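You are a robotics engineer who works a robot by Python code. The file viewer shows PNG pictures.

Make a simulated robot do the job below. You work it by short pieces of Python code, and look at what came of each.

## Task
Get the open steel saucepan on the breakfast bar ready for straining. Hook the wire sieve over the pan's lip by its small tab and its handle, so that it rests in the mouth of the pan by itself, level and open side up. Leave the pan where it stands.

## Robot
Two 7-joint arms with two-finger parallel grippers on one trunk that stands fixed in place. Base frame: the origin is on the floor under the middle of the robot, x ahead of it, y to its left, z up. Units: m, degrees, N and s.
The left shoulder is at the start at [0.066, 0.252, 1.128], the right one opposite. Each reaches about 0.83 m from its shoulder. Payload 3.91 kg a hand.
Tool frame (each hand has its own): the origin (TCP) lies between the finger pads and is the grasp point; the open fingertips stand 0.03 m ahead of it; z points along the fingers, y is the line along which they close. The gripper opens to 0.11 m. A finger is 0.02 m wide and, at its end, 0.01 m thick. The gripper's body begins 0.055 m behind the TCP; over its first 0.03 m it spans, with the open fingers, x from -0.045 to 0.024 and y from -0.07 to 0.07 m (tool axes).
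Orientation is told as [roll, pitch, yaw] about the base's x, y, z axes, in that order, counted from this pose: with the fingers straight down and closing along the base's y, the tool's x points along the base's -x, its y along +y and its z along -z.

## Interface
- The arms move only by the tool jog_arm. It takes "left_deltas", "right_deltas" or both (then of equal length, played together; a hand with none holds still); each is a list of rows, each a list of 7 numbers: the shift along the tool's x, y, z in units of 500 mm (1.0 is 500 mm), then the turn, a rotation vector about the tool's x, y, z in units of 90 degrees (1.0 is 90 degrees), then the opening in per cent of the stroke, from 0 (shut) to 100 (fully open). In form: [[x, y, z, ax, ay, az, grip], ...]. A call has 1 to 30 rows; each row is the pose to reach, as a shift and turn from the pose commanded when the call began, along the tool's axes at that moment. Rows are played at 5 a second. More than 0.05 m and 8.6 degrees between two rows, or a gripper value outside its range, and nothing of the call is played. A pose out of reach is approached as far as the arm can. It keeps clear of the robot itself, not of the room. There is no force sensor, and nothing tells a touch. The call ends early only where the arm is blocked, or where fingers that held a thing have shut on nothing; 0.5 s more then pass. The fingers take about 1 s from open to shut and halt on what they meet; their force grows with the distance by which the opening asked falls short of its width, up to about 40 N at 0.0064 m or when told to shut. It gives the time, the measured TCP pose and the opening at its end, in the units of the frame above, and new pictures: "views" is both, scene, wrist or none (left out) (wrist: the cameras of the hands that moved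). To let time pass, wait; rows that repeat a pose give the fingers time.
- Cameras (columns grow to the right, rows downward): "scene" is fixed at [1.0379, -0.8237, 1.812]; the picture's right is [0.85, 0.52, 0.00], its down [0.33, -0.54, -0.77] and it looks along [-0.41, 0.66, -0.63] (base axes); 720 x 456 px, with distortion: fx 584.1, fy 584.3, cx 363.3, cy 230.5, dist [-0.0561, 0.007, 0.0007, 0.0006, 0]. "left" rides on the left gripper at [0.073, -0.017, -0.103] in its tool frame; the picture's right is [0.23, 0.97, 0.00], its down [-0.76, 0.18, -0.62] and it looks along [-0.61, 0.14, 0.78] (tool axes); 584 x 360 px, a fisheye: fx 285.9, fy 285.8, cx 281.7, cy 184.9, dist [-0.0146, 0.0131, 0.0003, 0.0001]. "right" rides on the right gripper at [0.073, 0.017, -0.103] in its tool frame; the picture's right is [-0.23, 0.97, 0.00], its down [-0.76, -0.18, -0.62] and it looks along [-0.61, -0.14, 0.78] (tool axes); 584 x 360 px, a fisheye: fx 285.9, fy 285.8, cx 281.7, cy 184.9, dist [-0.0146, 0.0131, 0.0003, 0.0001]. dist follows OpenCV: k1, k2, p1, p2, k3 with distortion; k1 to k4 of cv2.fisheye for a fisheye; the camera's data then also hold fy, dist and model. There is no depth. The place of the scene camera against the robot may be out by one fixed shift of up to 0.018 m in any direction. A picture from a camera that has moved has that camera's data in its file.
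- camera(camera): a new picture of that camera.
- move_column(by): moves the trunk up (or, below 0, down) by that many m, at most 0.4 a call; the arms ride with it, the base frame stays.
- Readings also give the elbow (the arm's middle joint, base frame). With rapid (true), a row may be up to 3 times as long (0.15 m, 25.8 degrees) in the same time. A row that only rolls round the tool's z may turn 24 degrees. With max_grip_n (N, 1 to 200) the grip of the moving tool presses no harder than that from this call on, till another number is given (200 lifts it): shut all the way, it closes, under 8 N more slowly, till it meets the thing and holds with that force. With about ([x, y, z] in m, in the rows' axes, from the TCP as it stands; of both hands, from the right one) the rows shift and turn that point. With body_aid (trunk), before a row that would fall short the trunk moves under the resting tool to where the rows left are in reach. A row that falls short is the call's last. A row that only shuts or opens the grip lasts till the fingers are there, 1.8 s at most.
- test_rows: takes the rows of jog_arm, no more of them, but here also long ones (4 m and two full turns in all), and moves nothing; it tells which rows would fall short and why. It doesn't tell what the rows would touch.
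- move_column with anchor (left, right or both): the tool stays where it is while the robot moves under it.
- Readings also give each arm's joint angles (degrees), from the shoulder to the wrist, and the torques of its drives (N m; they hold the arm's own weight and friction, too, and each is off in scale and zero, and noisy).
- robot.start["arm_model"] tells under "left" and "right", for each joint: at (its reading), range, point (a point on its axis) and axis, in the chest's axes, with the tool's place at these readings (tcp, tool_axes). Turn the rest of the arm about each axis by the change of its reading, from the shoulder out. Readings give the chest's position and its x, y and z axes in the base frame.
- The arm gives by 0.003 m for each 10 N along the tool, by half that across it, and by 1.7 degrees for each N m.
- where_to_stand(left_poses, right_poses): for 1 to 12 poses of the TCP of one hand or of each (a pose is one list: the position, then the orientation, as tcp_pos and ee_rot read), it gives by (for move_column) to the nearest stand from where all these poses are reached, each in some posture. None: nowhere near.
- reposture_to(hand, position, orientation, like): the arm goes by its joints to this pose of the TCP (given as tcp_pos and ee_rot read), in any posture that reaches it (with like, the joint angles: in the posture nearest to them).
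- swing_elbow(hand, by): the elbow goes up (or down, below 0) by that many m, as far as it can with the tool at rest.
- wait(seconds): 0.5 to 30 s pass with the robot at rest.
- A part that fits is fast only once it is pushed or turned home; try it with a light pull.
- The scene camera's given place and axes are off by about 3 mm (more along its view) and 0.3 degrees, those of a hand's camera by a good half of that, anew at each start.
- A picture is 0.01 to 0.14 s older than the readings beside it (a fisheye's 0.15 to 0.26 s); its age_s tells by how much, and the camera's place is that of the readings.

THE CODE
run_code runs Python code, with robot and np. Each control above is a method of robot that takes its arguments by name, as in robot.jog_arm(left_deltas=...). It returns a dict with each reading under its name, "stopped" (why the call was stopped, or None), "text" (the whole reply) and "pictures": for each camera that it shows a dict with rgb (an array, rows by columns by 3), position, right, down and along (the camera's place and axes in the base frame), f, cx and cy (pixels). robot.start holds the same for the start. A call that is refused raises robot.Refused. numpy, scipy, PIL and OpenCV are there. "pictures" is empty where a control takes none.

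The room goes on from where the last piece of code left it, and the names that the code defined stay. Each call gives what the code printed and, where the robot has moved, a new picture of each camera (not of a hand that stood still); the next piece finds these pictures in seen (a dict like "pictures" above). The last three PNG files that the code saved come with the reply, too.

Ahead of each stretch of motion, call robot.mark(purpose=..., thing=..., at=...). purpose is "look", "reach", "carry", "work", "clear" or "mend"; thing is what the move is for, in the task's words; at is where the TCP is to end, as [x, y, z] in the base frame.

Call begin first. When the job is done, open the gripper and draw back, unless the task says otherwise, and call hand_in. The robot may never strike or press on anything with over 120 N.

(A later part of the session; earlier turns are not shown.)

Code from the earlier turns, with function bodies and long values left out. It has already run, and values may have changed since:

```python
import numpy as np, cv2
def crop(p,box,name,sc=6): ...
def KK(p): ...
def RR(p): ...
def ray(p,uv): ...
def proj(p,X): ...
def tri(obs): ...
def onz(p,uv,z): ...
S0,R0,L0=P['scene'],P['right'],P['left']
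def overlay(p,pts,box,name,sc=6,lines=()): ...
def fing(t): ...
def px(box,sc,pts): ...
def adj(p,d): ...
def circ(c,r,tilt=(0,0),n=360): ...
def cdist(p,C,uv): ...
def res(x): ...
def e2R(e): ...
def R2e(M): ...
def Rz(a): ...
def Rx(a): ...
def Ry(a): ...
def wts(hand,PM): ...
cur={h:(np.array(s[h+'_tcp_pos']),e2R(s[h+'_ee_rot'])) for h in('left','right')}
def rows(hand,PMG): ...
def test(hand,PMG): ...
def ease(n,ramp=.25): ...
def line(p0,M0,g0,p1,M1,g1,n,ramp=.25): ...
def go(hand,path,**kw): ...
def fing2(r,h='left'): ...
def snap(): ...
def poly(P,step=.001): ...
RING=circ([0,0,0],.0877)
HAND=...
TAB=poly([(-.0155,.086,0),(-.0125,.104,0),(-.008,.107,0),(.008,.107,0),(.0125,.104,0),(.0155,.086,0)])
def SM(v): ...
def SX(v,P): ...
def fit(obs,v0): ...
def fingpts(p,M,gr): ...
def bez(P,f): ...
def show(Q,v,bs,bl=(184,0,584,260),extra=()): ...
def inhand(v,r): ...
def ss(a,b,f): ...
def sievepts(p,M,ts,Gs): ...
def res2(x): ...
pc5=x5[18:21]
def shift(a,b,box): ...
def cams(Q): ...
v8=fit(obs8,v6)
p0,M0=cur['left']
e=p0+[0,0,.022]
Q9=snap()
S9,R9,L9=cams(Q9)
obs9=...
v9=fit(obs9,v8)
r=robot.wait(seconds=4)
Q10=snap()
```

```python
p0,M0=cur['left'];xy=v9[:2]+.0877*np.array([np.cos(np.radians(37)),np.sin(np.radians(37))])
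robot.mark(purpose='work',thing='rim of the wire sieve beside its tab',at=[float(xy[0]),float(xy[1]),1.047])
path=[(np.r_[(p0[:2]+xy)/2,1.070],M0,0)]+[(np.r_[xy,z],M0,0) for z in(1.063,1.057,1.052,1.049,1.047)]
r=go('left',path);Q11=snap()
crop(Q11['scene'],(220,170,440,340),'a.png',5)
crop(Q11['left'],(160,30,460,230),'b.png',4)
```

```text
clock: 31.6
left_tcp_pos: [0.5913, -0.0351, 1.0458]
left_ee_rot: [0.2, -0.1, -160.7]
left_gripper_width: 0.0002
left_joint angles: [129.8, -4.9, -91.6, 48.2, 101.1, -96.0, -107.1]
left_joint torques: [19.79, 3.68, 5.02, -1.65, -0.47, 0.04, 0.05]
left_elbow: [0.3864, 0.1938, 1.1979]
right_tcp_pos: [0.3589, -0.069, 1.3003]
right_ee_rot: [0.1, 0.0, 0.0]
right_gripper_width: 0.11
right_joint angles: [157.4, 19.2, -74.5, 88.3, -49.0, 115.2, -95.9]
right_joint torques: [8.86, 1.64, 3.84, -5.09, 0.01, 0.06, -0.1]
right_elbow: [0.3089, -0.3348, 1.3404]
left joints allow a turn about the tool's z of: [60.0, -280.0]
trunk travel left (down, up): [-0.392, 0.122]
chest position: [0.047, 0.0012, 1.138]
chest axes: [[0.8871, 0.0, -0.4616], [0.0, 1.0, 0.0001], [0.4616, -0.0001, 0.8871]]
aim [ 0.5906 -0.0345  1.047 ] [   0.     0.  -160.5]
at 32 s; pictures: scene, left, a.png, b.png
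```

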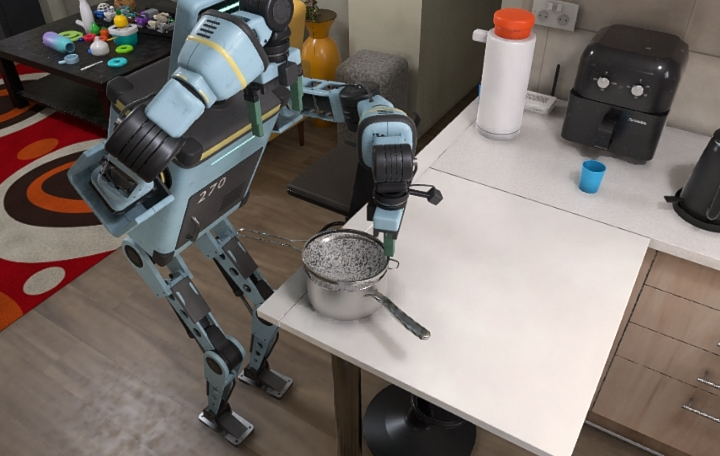

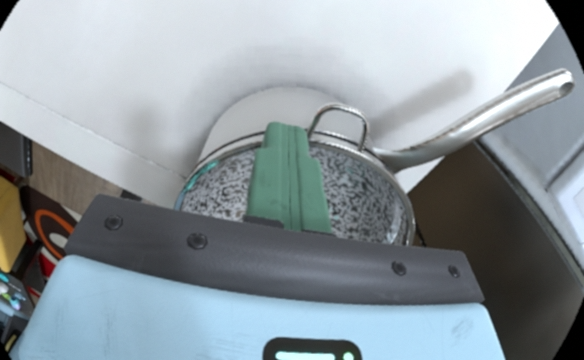

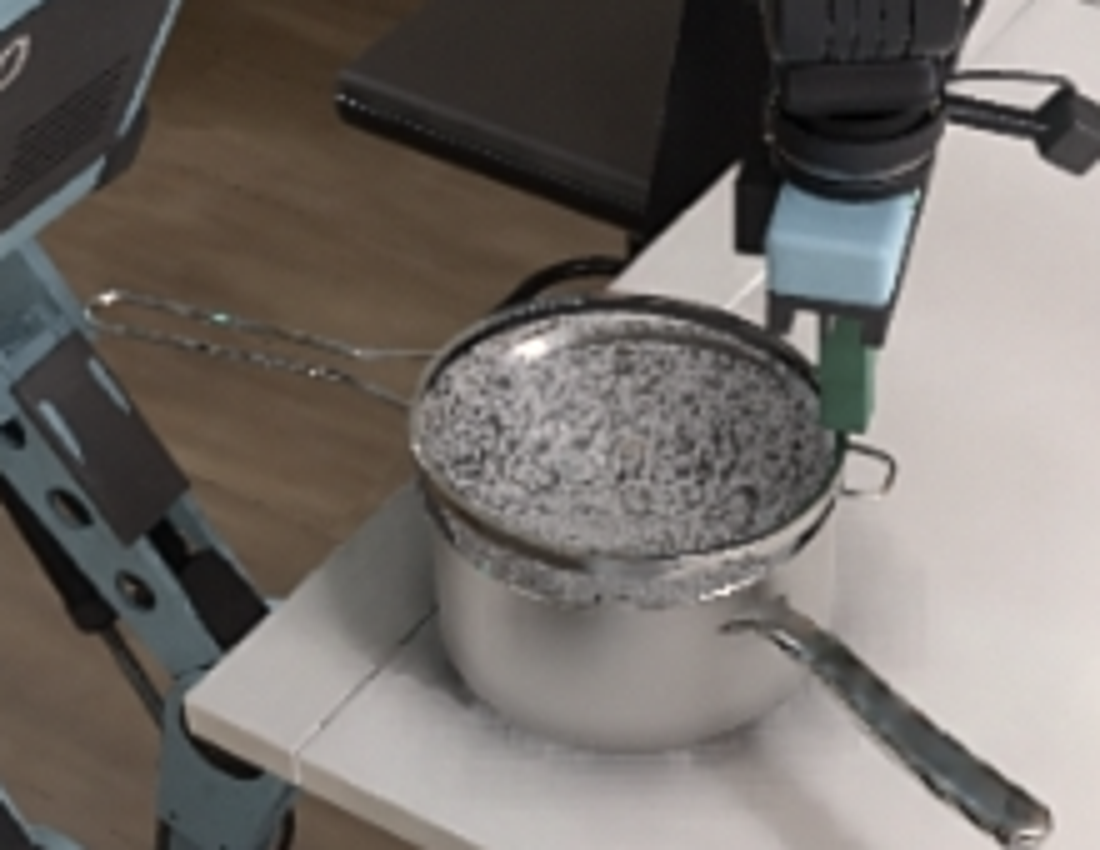

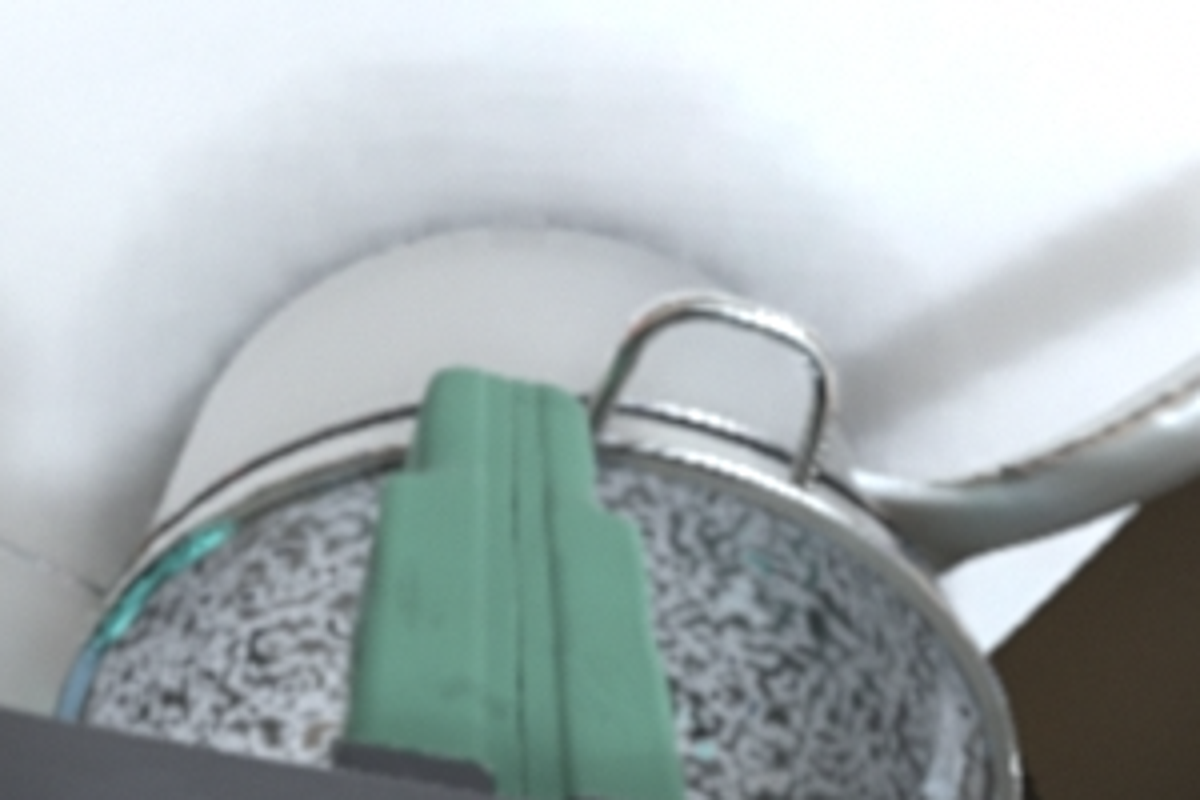

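```python
p0,M0=cur['left'];e=np.array([.55,.10,1.19]);p1=p0+[0,0,.016]
path=[(p0+[0,0,dz],M0,0) for dz in(.0015,.0035,.006,.010,.016)]
CP=[p1,p1+[0,0,.08],e]
path+=[(bez(CP,f),M0,100*ss(.15,1,f)) for f in(.07,.18,.33,.5,.67,.83,.95,1)]
t_=test('left',path);print(t_)
if 'every row' in t_:
    robot.mark(purpose='clear',thing='wire sieve',at=[float(v) for v in e])
    r=go('left',path)
```

```text
every row is in reach
clock: 34.7
left_tcp_pos: [0.5502, 0.1012, 1.1916]
left_ee_rot: [0.1, -0.1, -160.4]
left_gripper_width: 0.1092
left_joint angles: [144.3, 16.7, -88.7, 67.0, 110.9, -107.7, -106.4]
left_joint torques: [18.61, 2.01, 6.74, -2.65, -0.14, -0.08, -0.04]
left_elbow: [0.3557, 0.3203, 1.2762]
right_tcp_pos: [0.3594, -0.0689, 1.3002]
right_ee_rot: [0.1, 0.0, 0.0]
right_gripper_width: 0.11
right_joint angles: [157.4, 19.2, -74.5, 88.3, -49.0, 115.2, -95.9]
right_joint torques: [8.4, 1.57, 3.72, -5.35, 0.01, 0.14, -0.17]
right_elbow: [0.3089, -0.3348, 1.3404]
left joints allow a turn about the tool's z of: [60.0, -290.0]
trunk travel left (down, up): [-0.392, 0.122]
chest position: [0.0474, 0.0012, 1.1381]
chest axes: [[0.8869, 0.0001, -0.4619], [-0.0001, 1.0, 0.0001], [0.4619, -0.0001, 0.8869]]
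aim [0.55 0.1  1.19] [   0.     0.  -160.5]
at 35 s; pictures: scene, left
```

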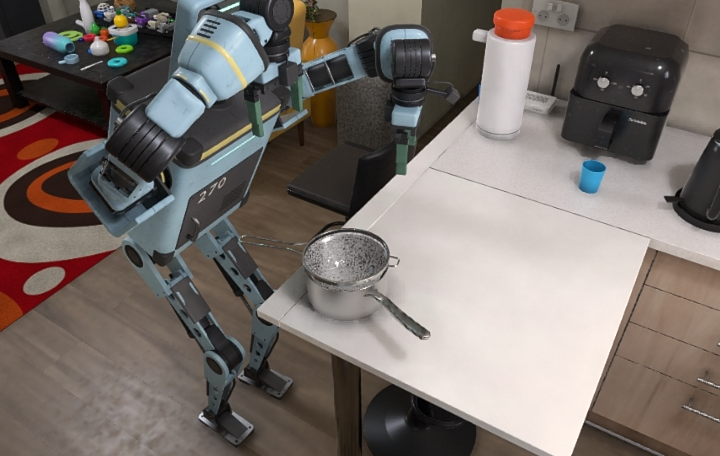

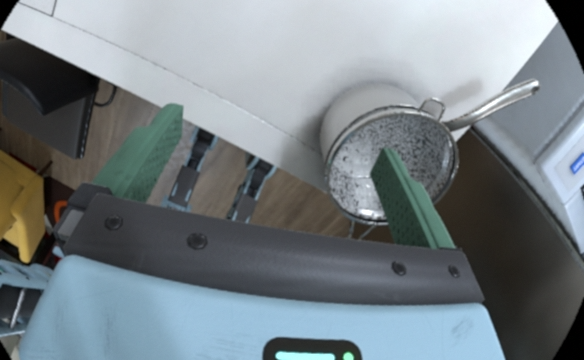

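```python
Q12=snap()
crop(Q12['scene'],(220,170,440,340),'a.png',5)
crop(Q12['left'],(284,30,524,210),'b.png',5)
crop(Q12['right'],(180,20,400,220),'c.png',5)
```

```text
at 35 s; pictures: a.png, b.png, c.png
```

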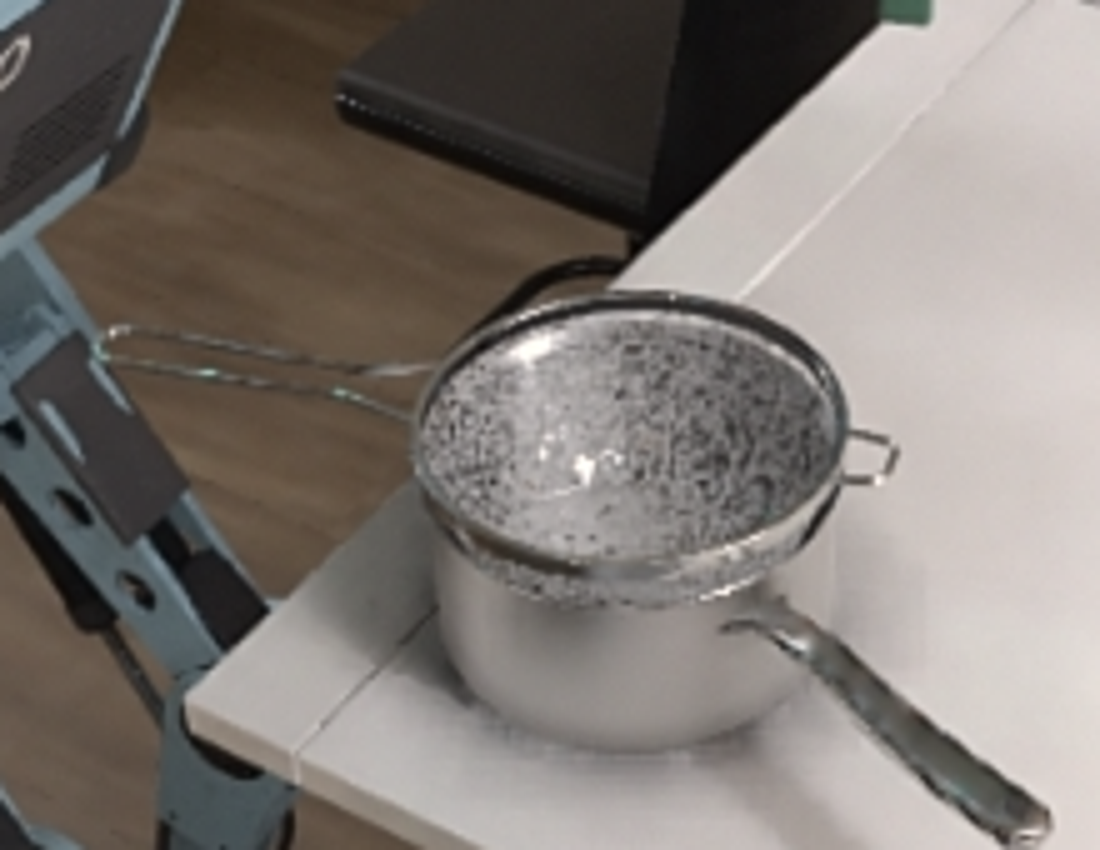

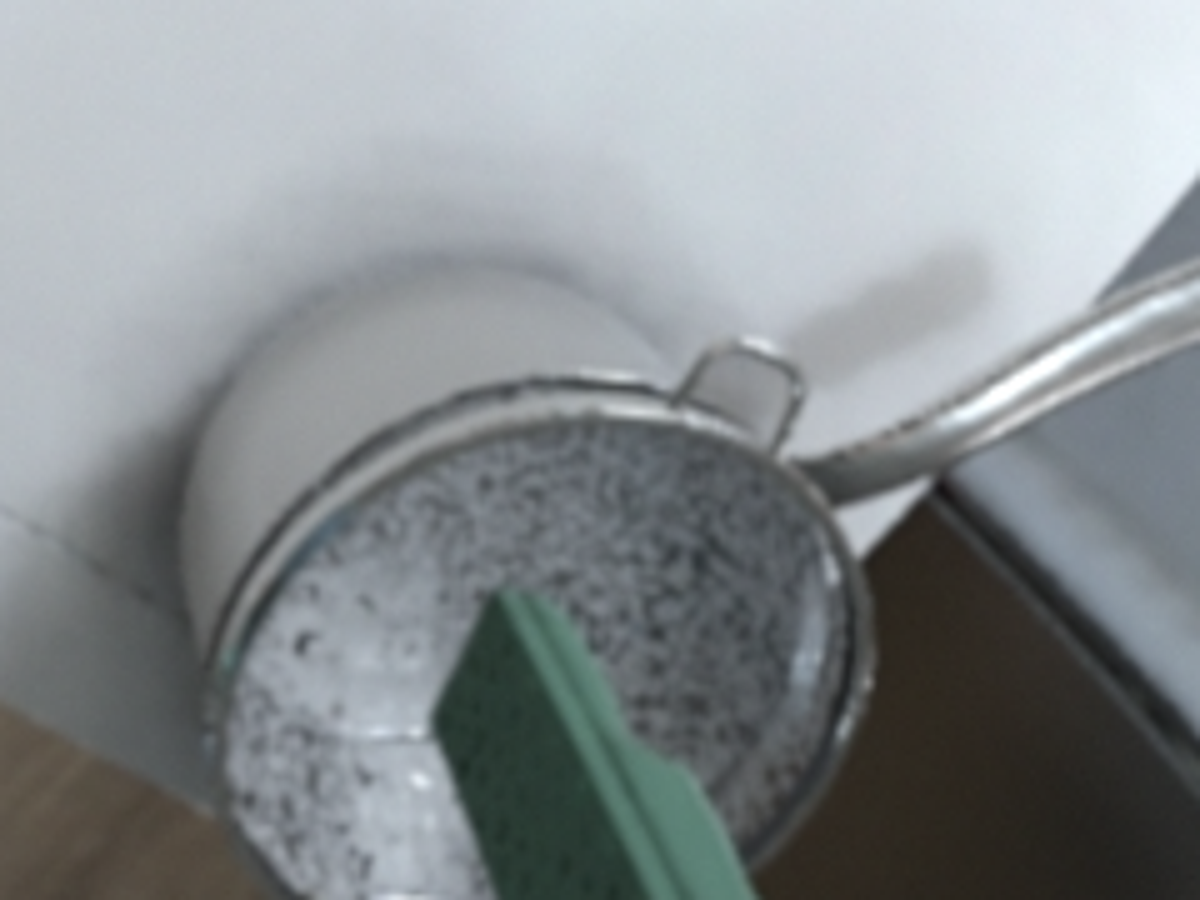

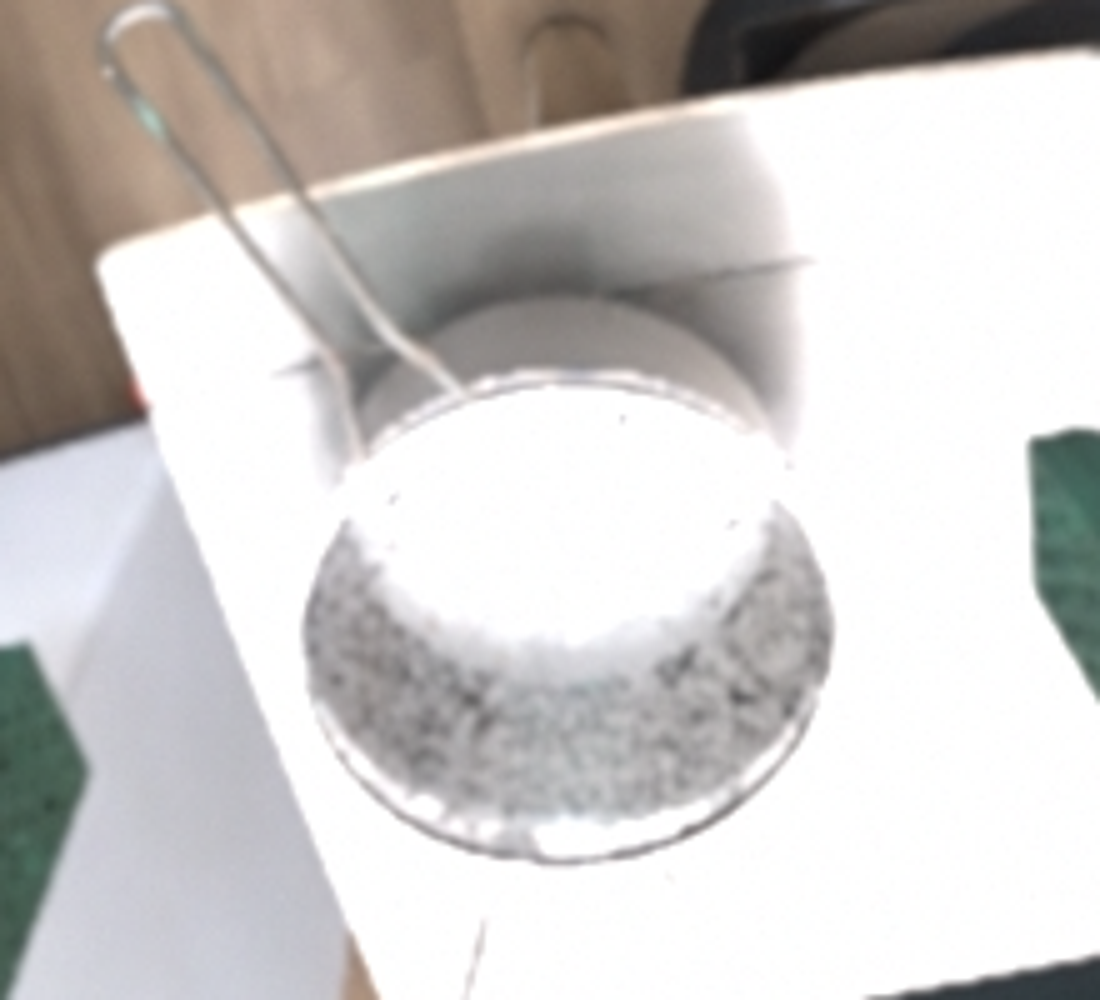

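```python
Sa,Ra,La=cams(Q12)
ob=[(Sa,RING,px((220,170),5,[(416,440),(428,390),(472,340),(540,307),(610,293),(740,307),(803,346),(842,415),(833,472),(785,524),(710,556),(620,566),(520,548),(448,504)]),.6),
(Sa,HAND,px((220,170),5,[(390,370),(303,358),(170,336),(101,345),(205,374),(340,394),(385,409)]),.6),
(Sa,TAB,px((220,170),5,[(868,434),(893,457),(862,481)]),.7),
(Ra,RING,px((180,20),5,[(560,381),(660,394),(735,432),(818,712),(690,835),(570,861),(440,831),(355,762),(308,640)]),.8),
(Ra,HAND,px((180,20),5,[(425,362),(310,212),(220,85),(148,7),(150,120),(218,215),(312,335)]),.8),
(La,RING,px((284,30),5,[(222,750),(245,630),(320,535),(420,460),(520,424),(620,413),(720,428),(810,485),(860,580),(862,690),(820,790)]),1.2),
(La,TAB,px((284,30),5,[(695,378),(765,350),(790,415)]),1.2)]
va=fit(ob,v8);print(va[:3]-pc5)
robot.wait(seconds=3);Q13=snap()
print('sieve drift px',shift(Q12['scene']['rgb'],Q13['scene']['rgb'],(262,232,300,256)))
for n,b in dict(pan=(395,305,440,345),cup=(572,155,612,198),flask=(470,100,530,145),fryer=(560,60,680,165)).items(): print(n,shift(S0['rgb'],Q13['scene']['rgb'],b))
```

```text
fit [  0.5206  -0.0871   1.0201   0.9195  -1.4114 -71.656 ] sd [0.0003 0.0003 0.0004 0.193  0.3677 0.1617] rms 1.0362093495867017
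[ 0.0002 -0.0001  0.0183]
sieve drift px [-0.0154  0.0291]
pan [-0.0128 -0.0681]
cup [-0.0156  0.0025]
flask [-0.0232  0.028 ]
fryer [-0.0306  0.0146]
at 38 s; pictures: scene
```

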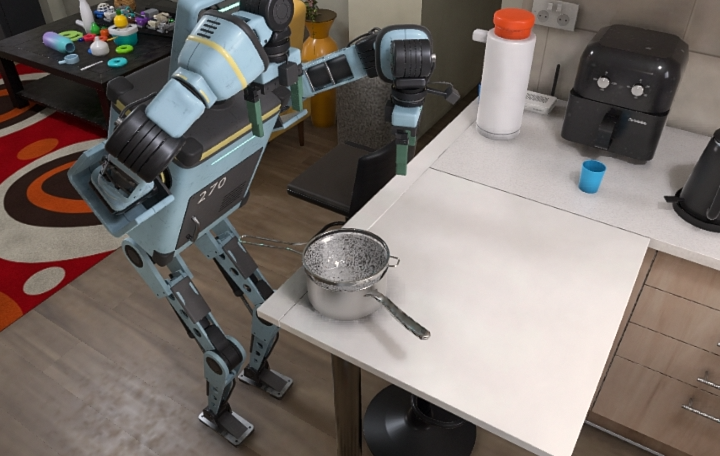

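Request:
hand_in()

```text
Handed in.
```

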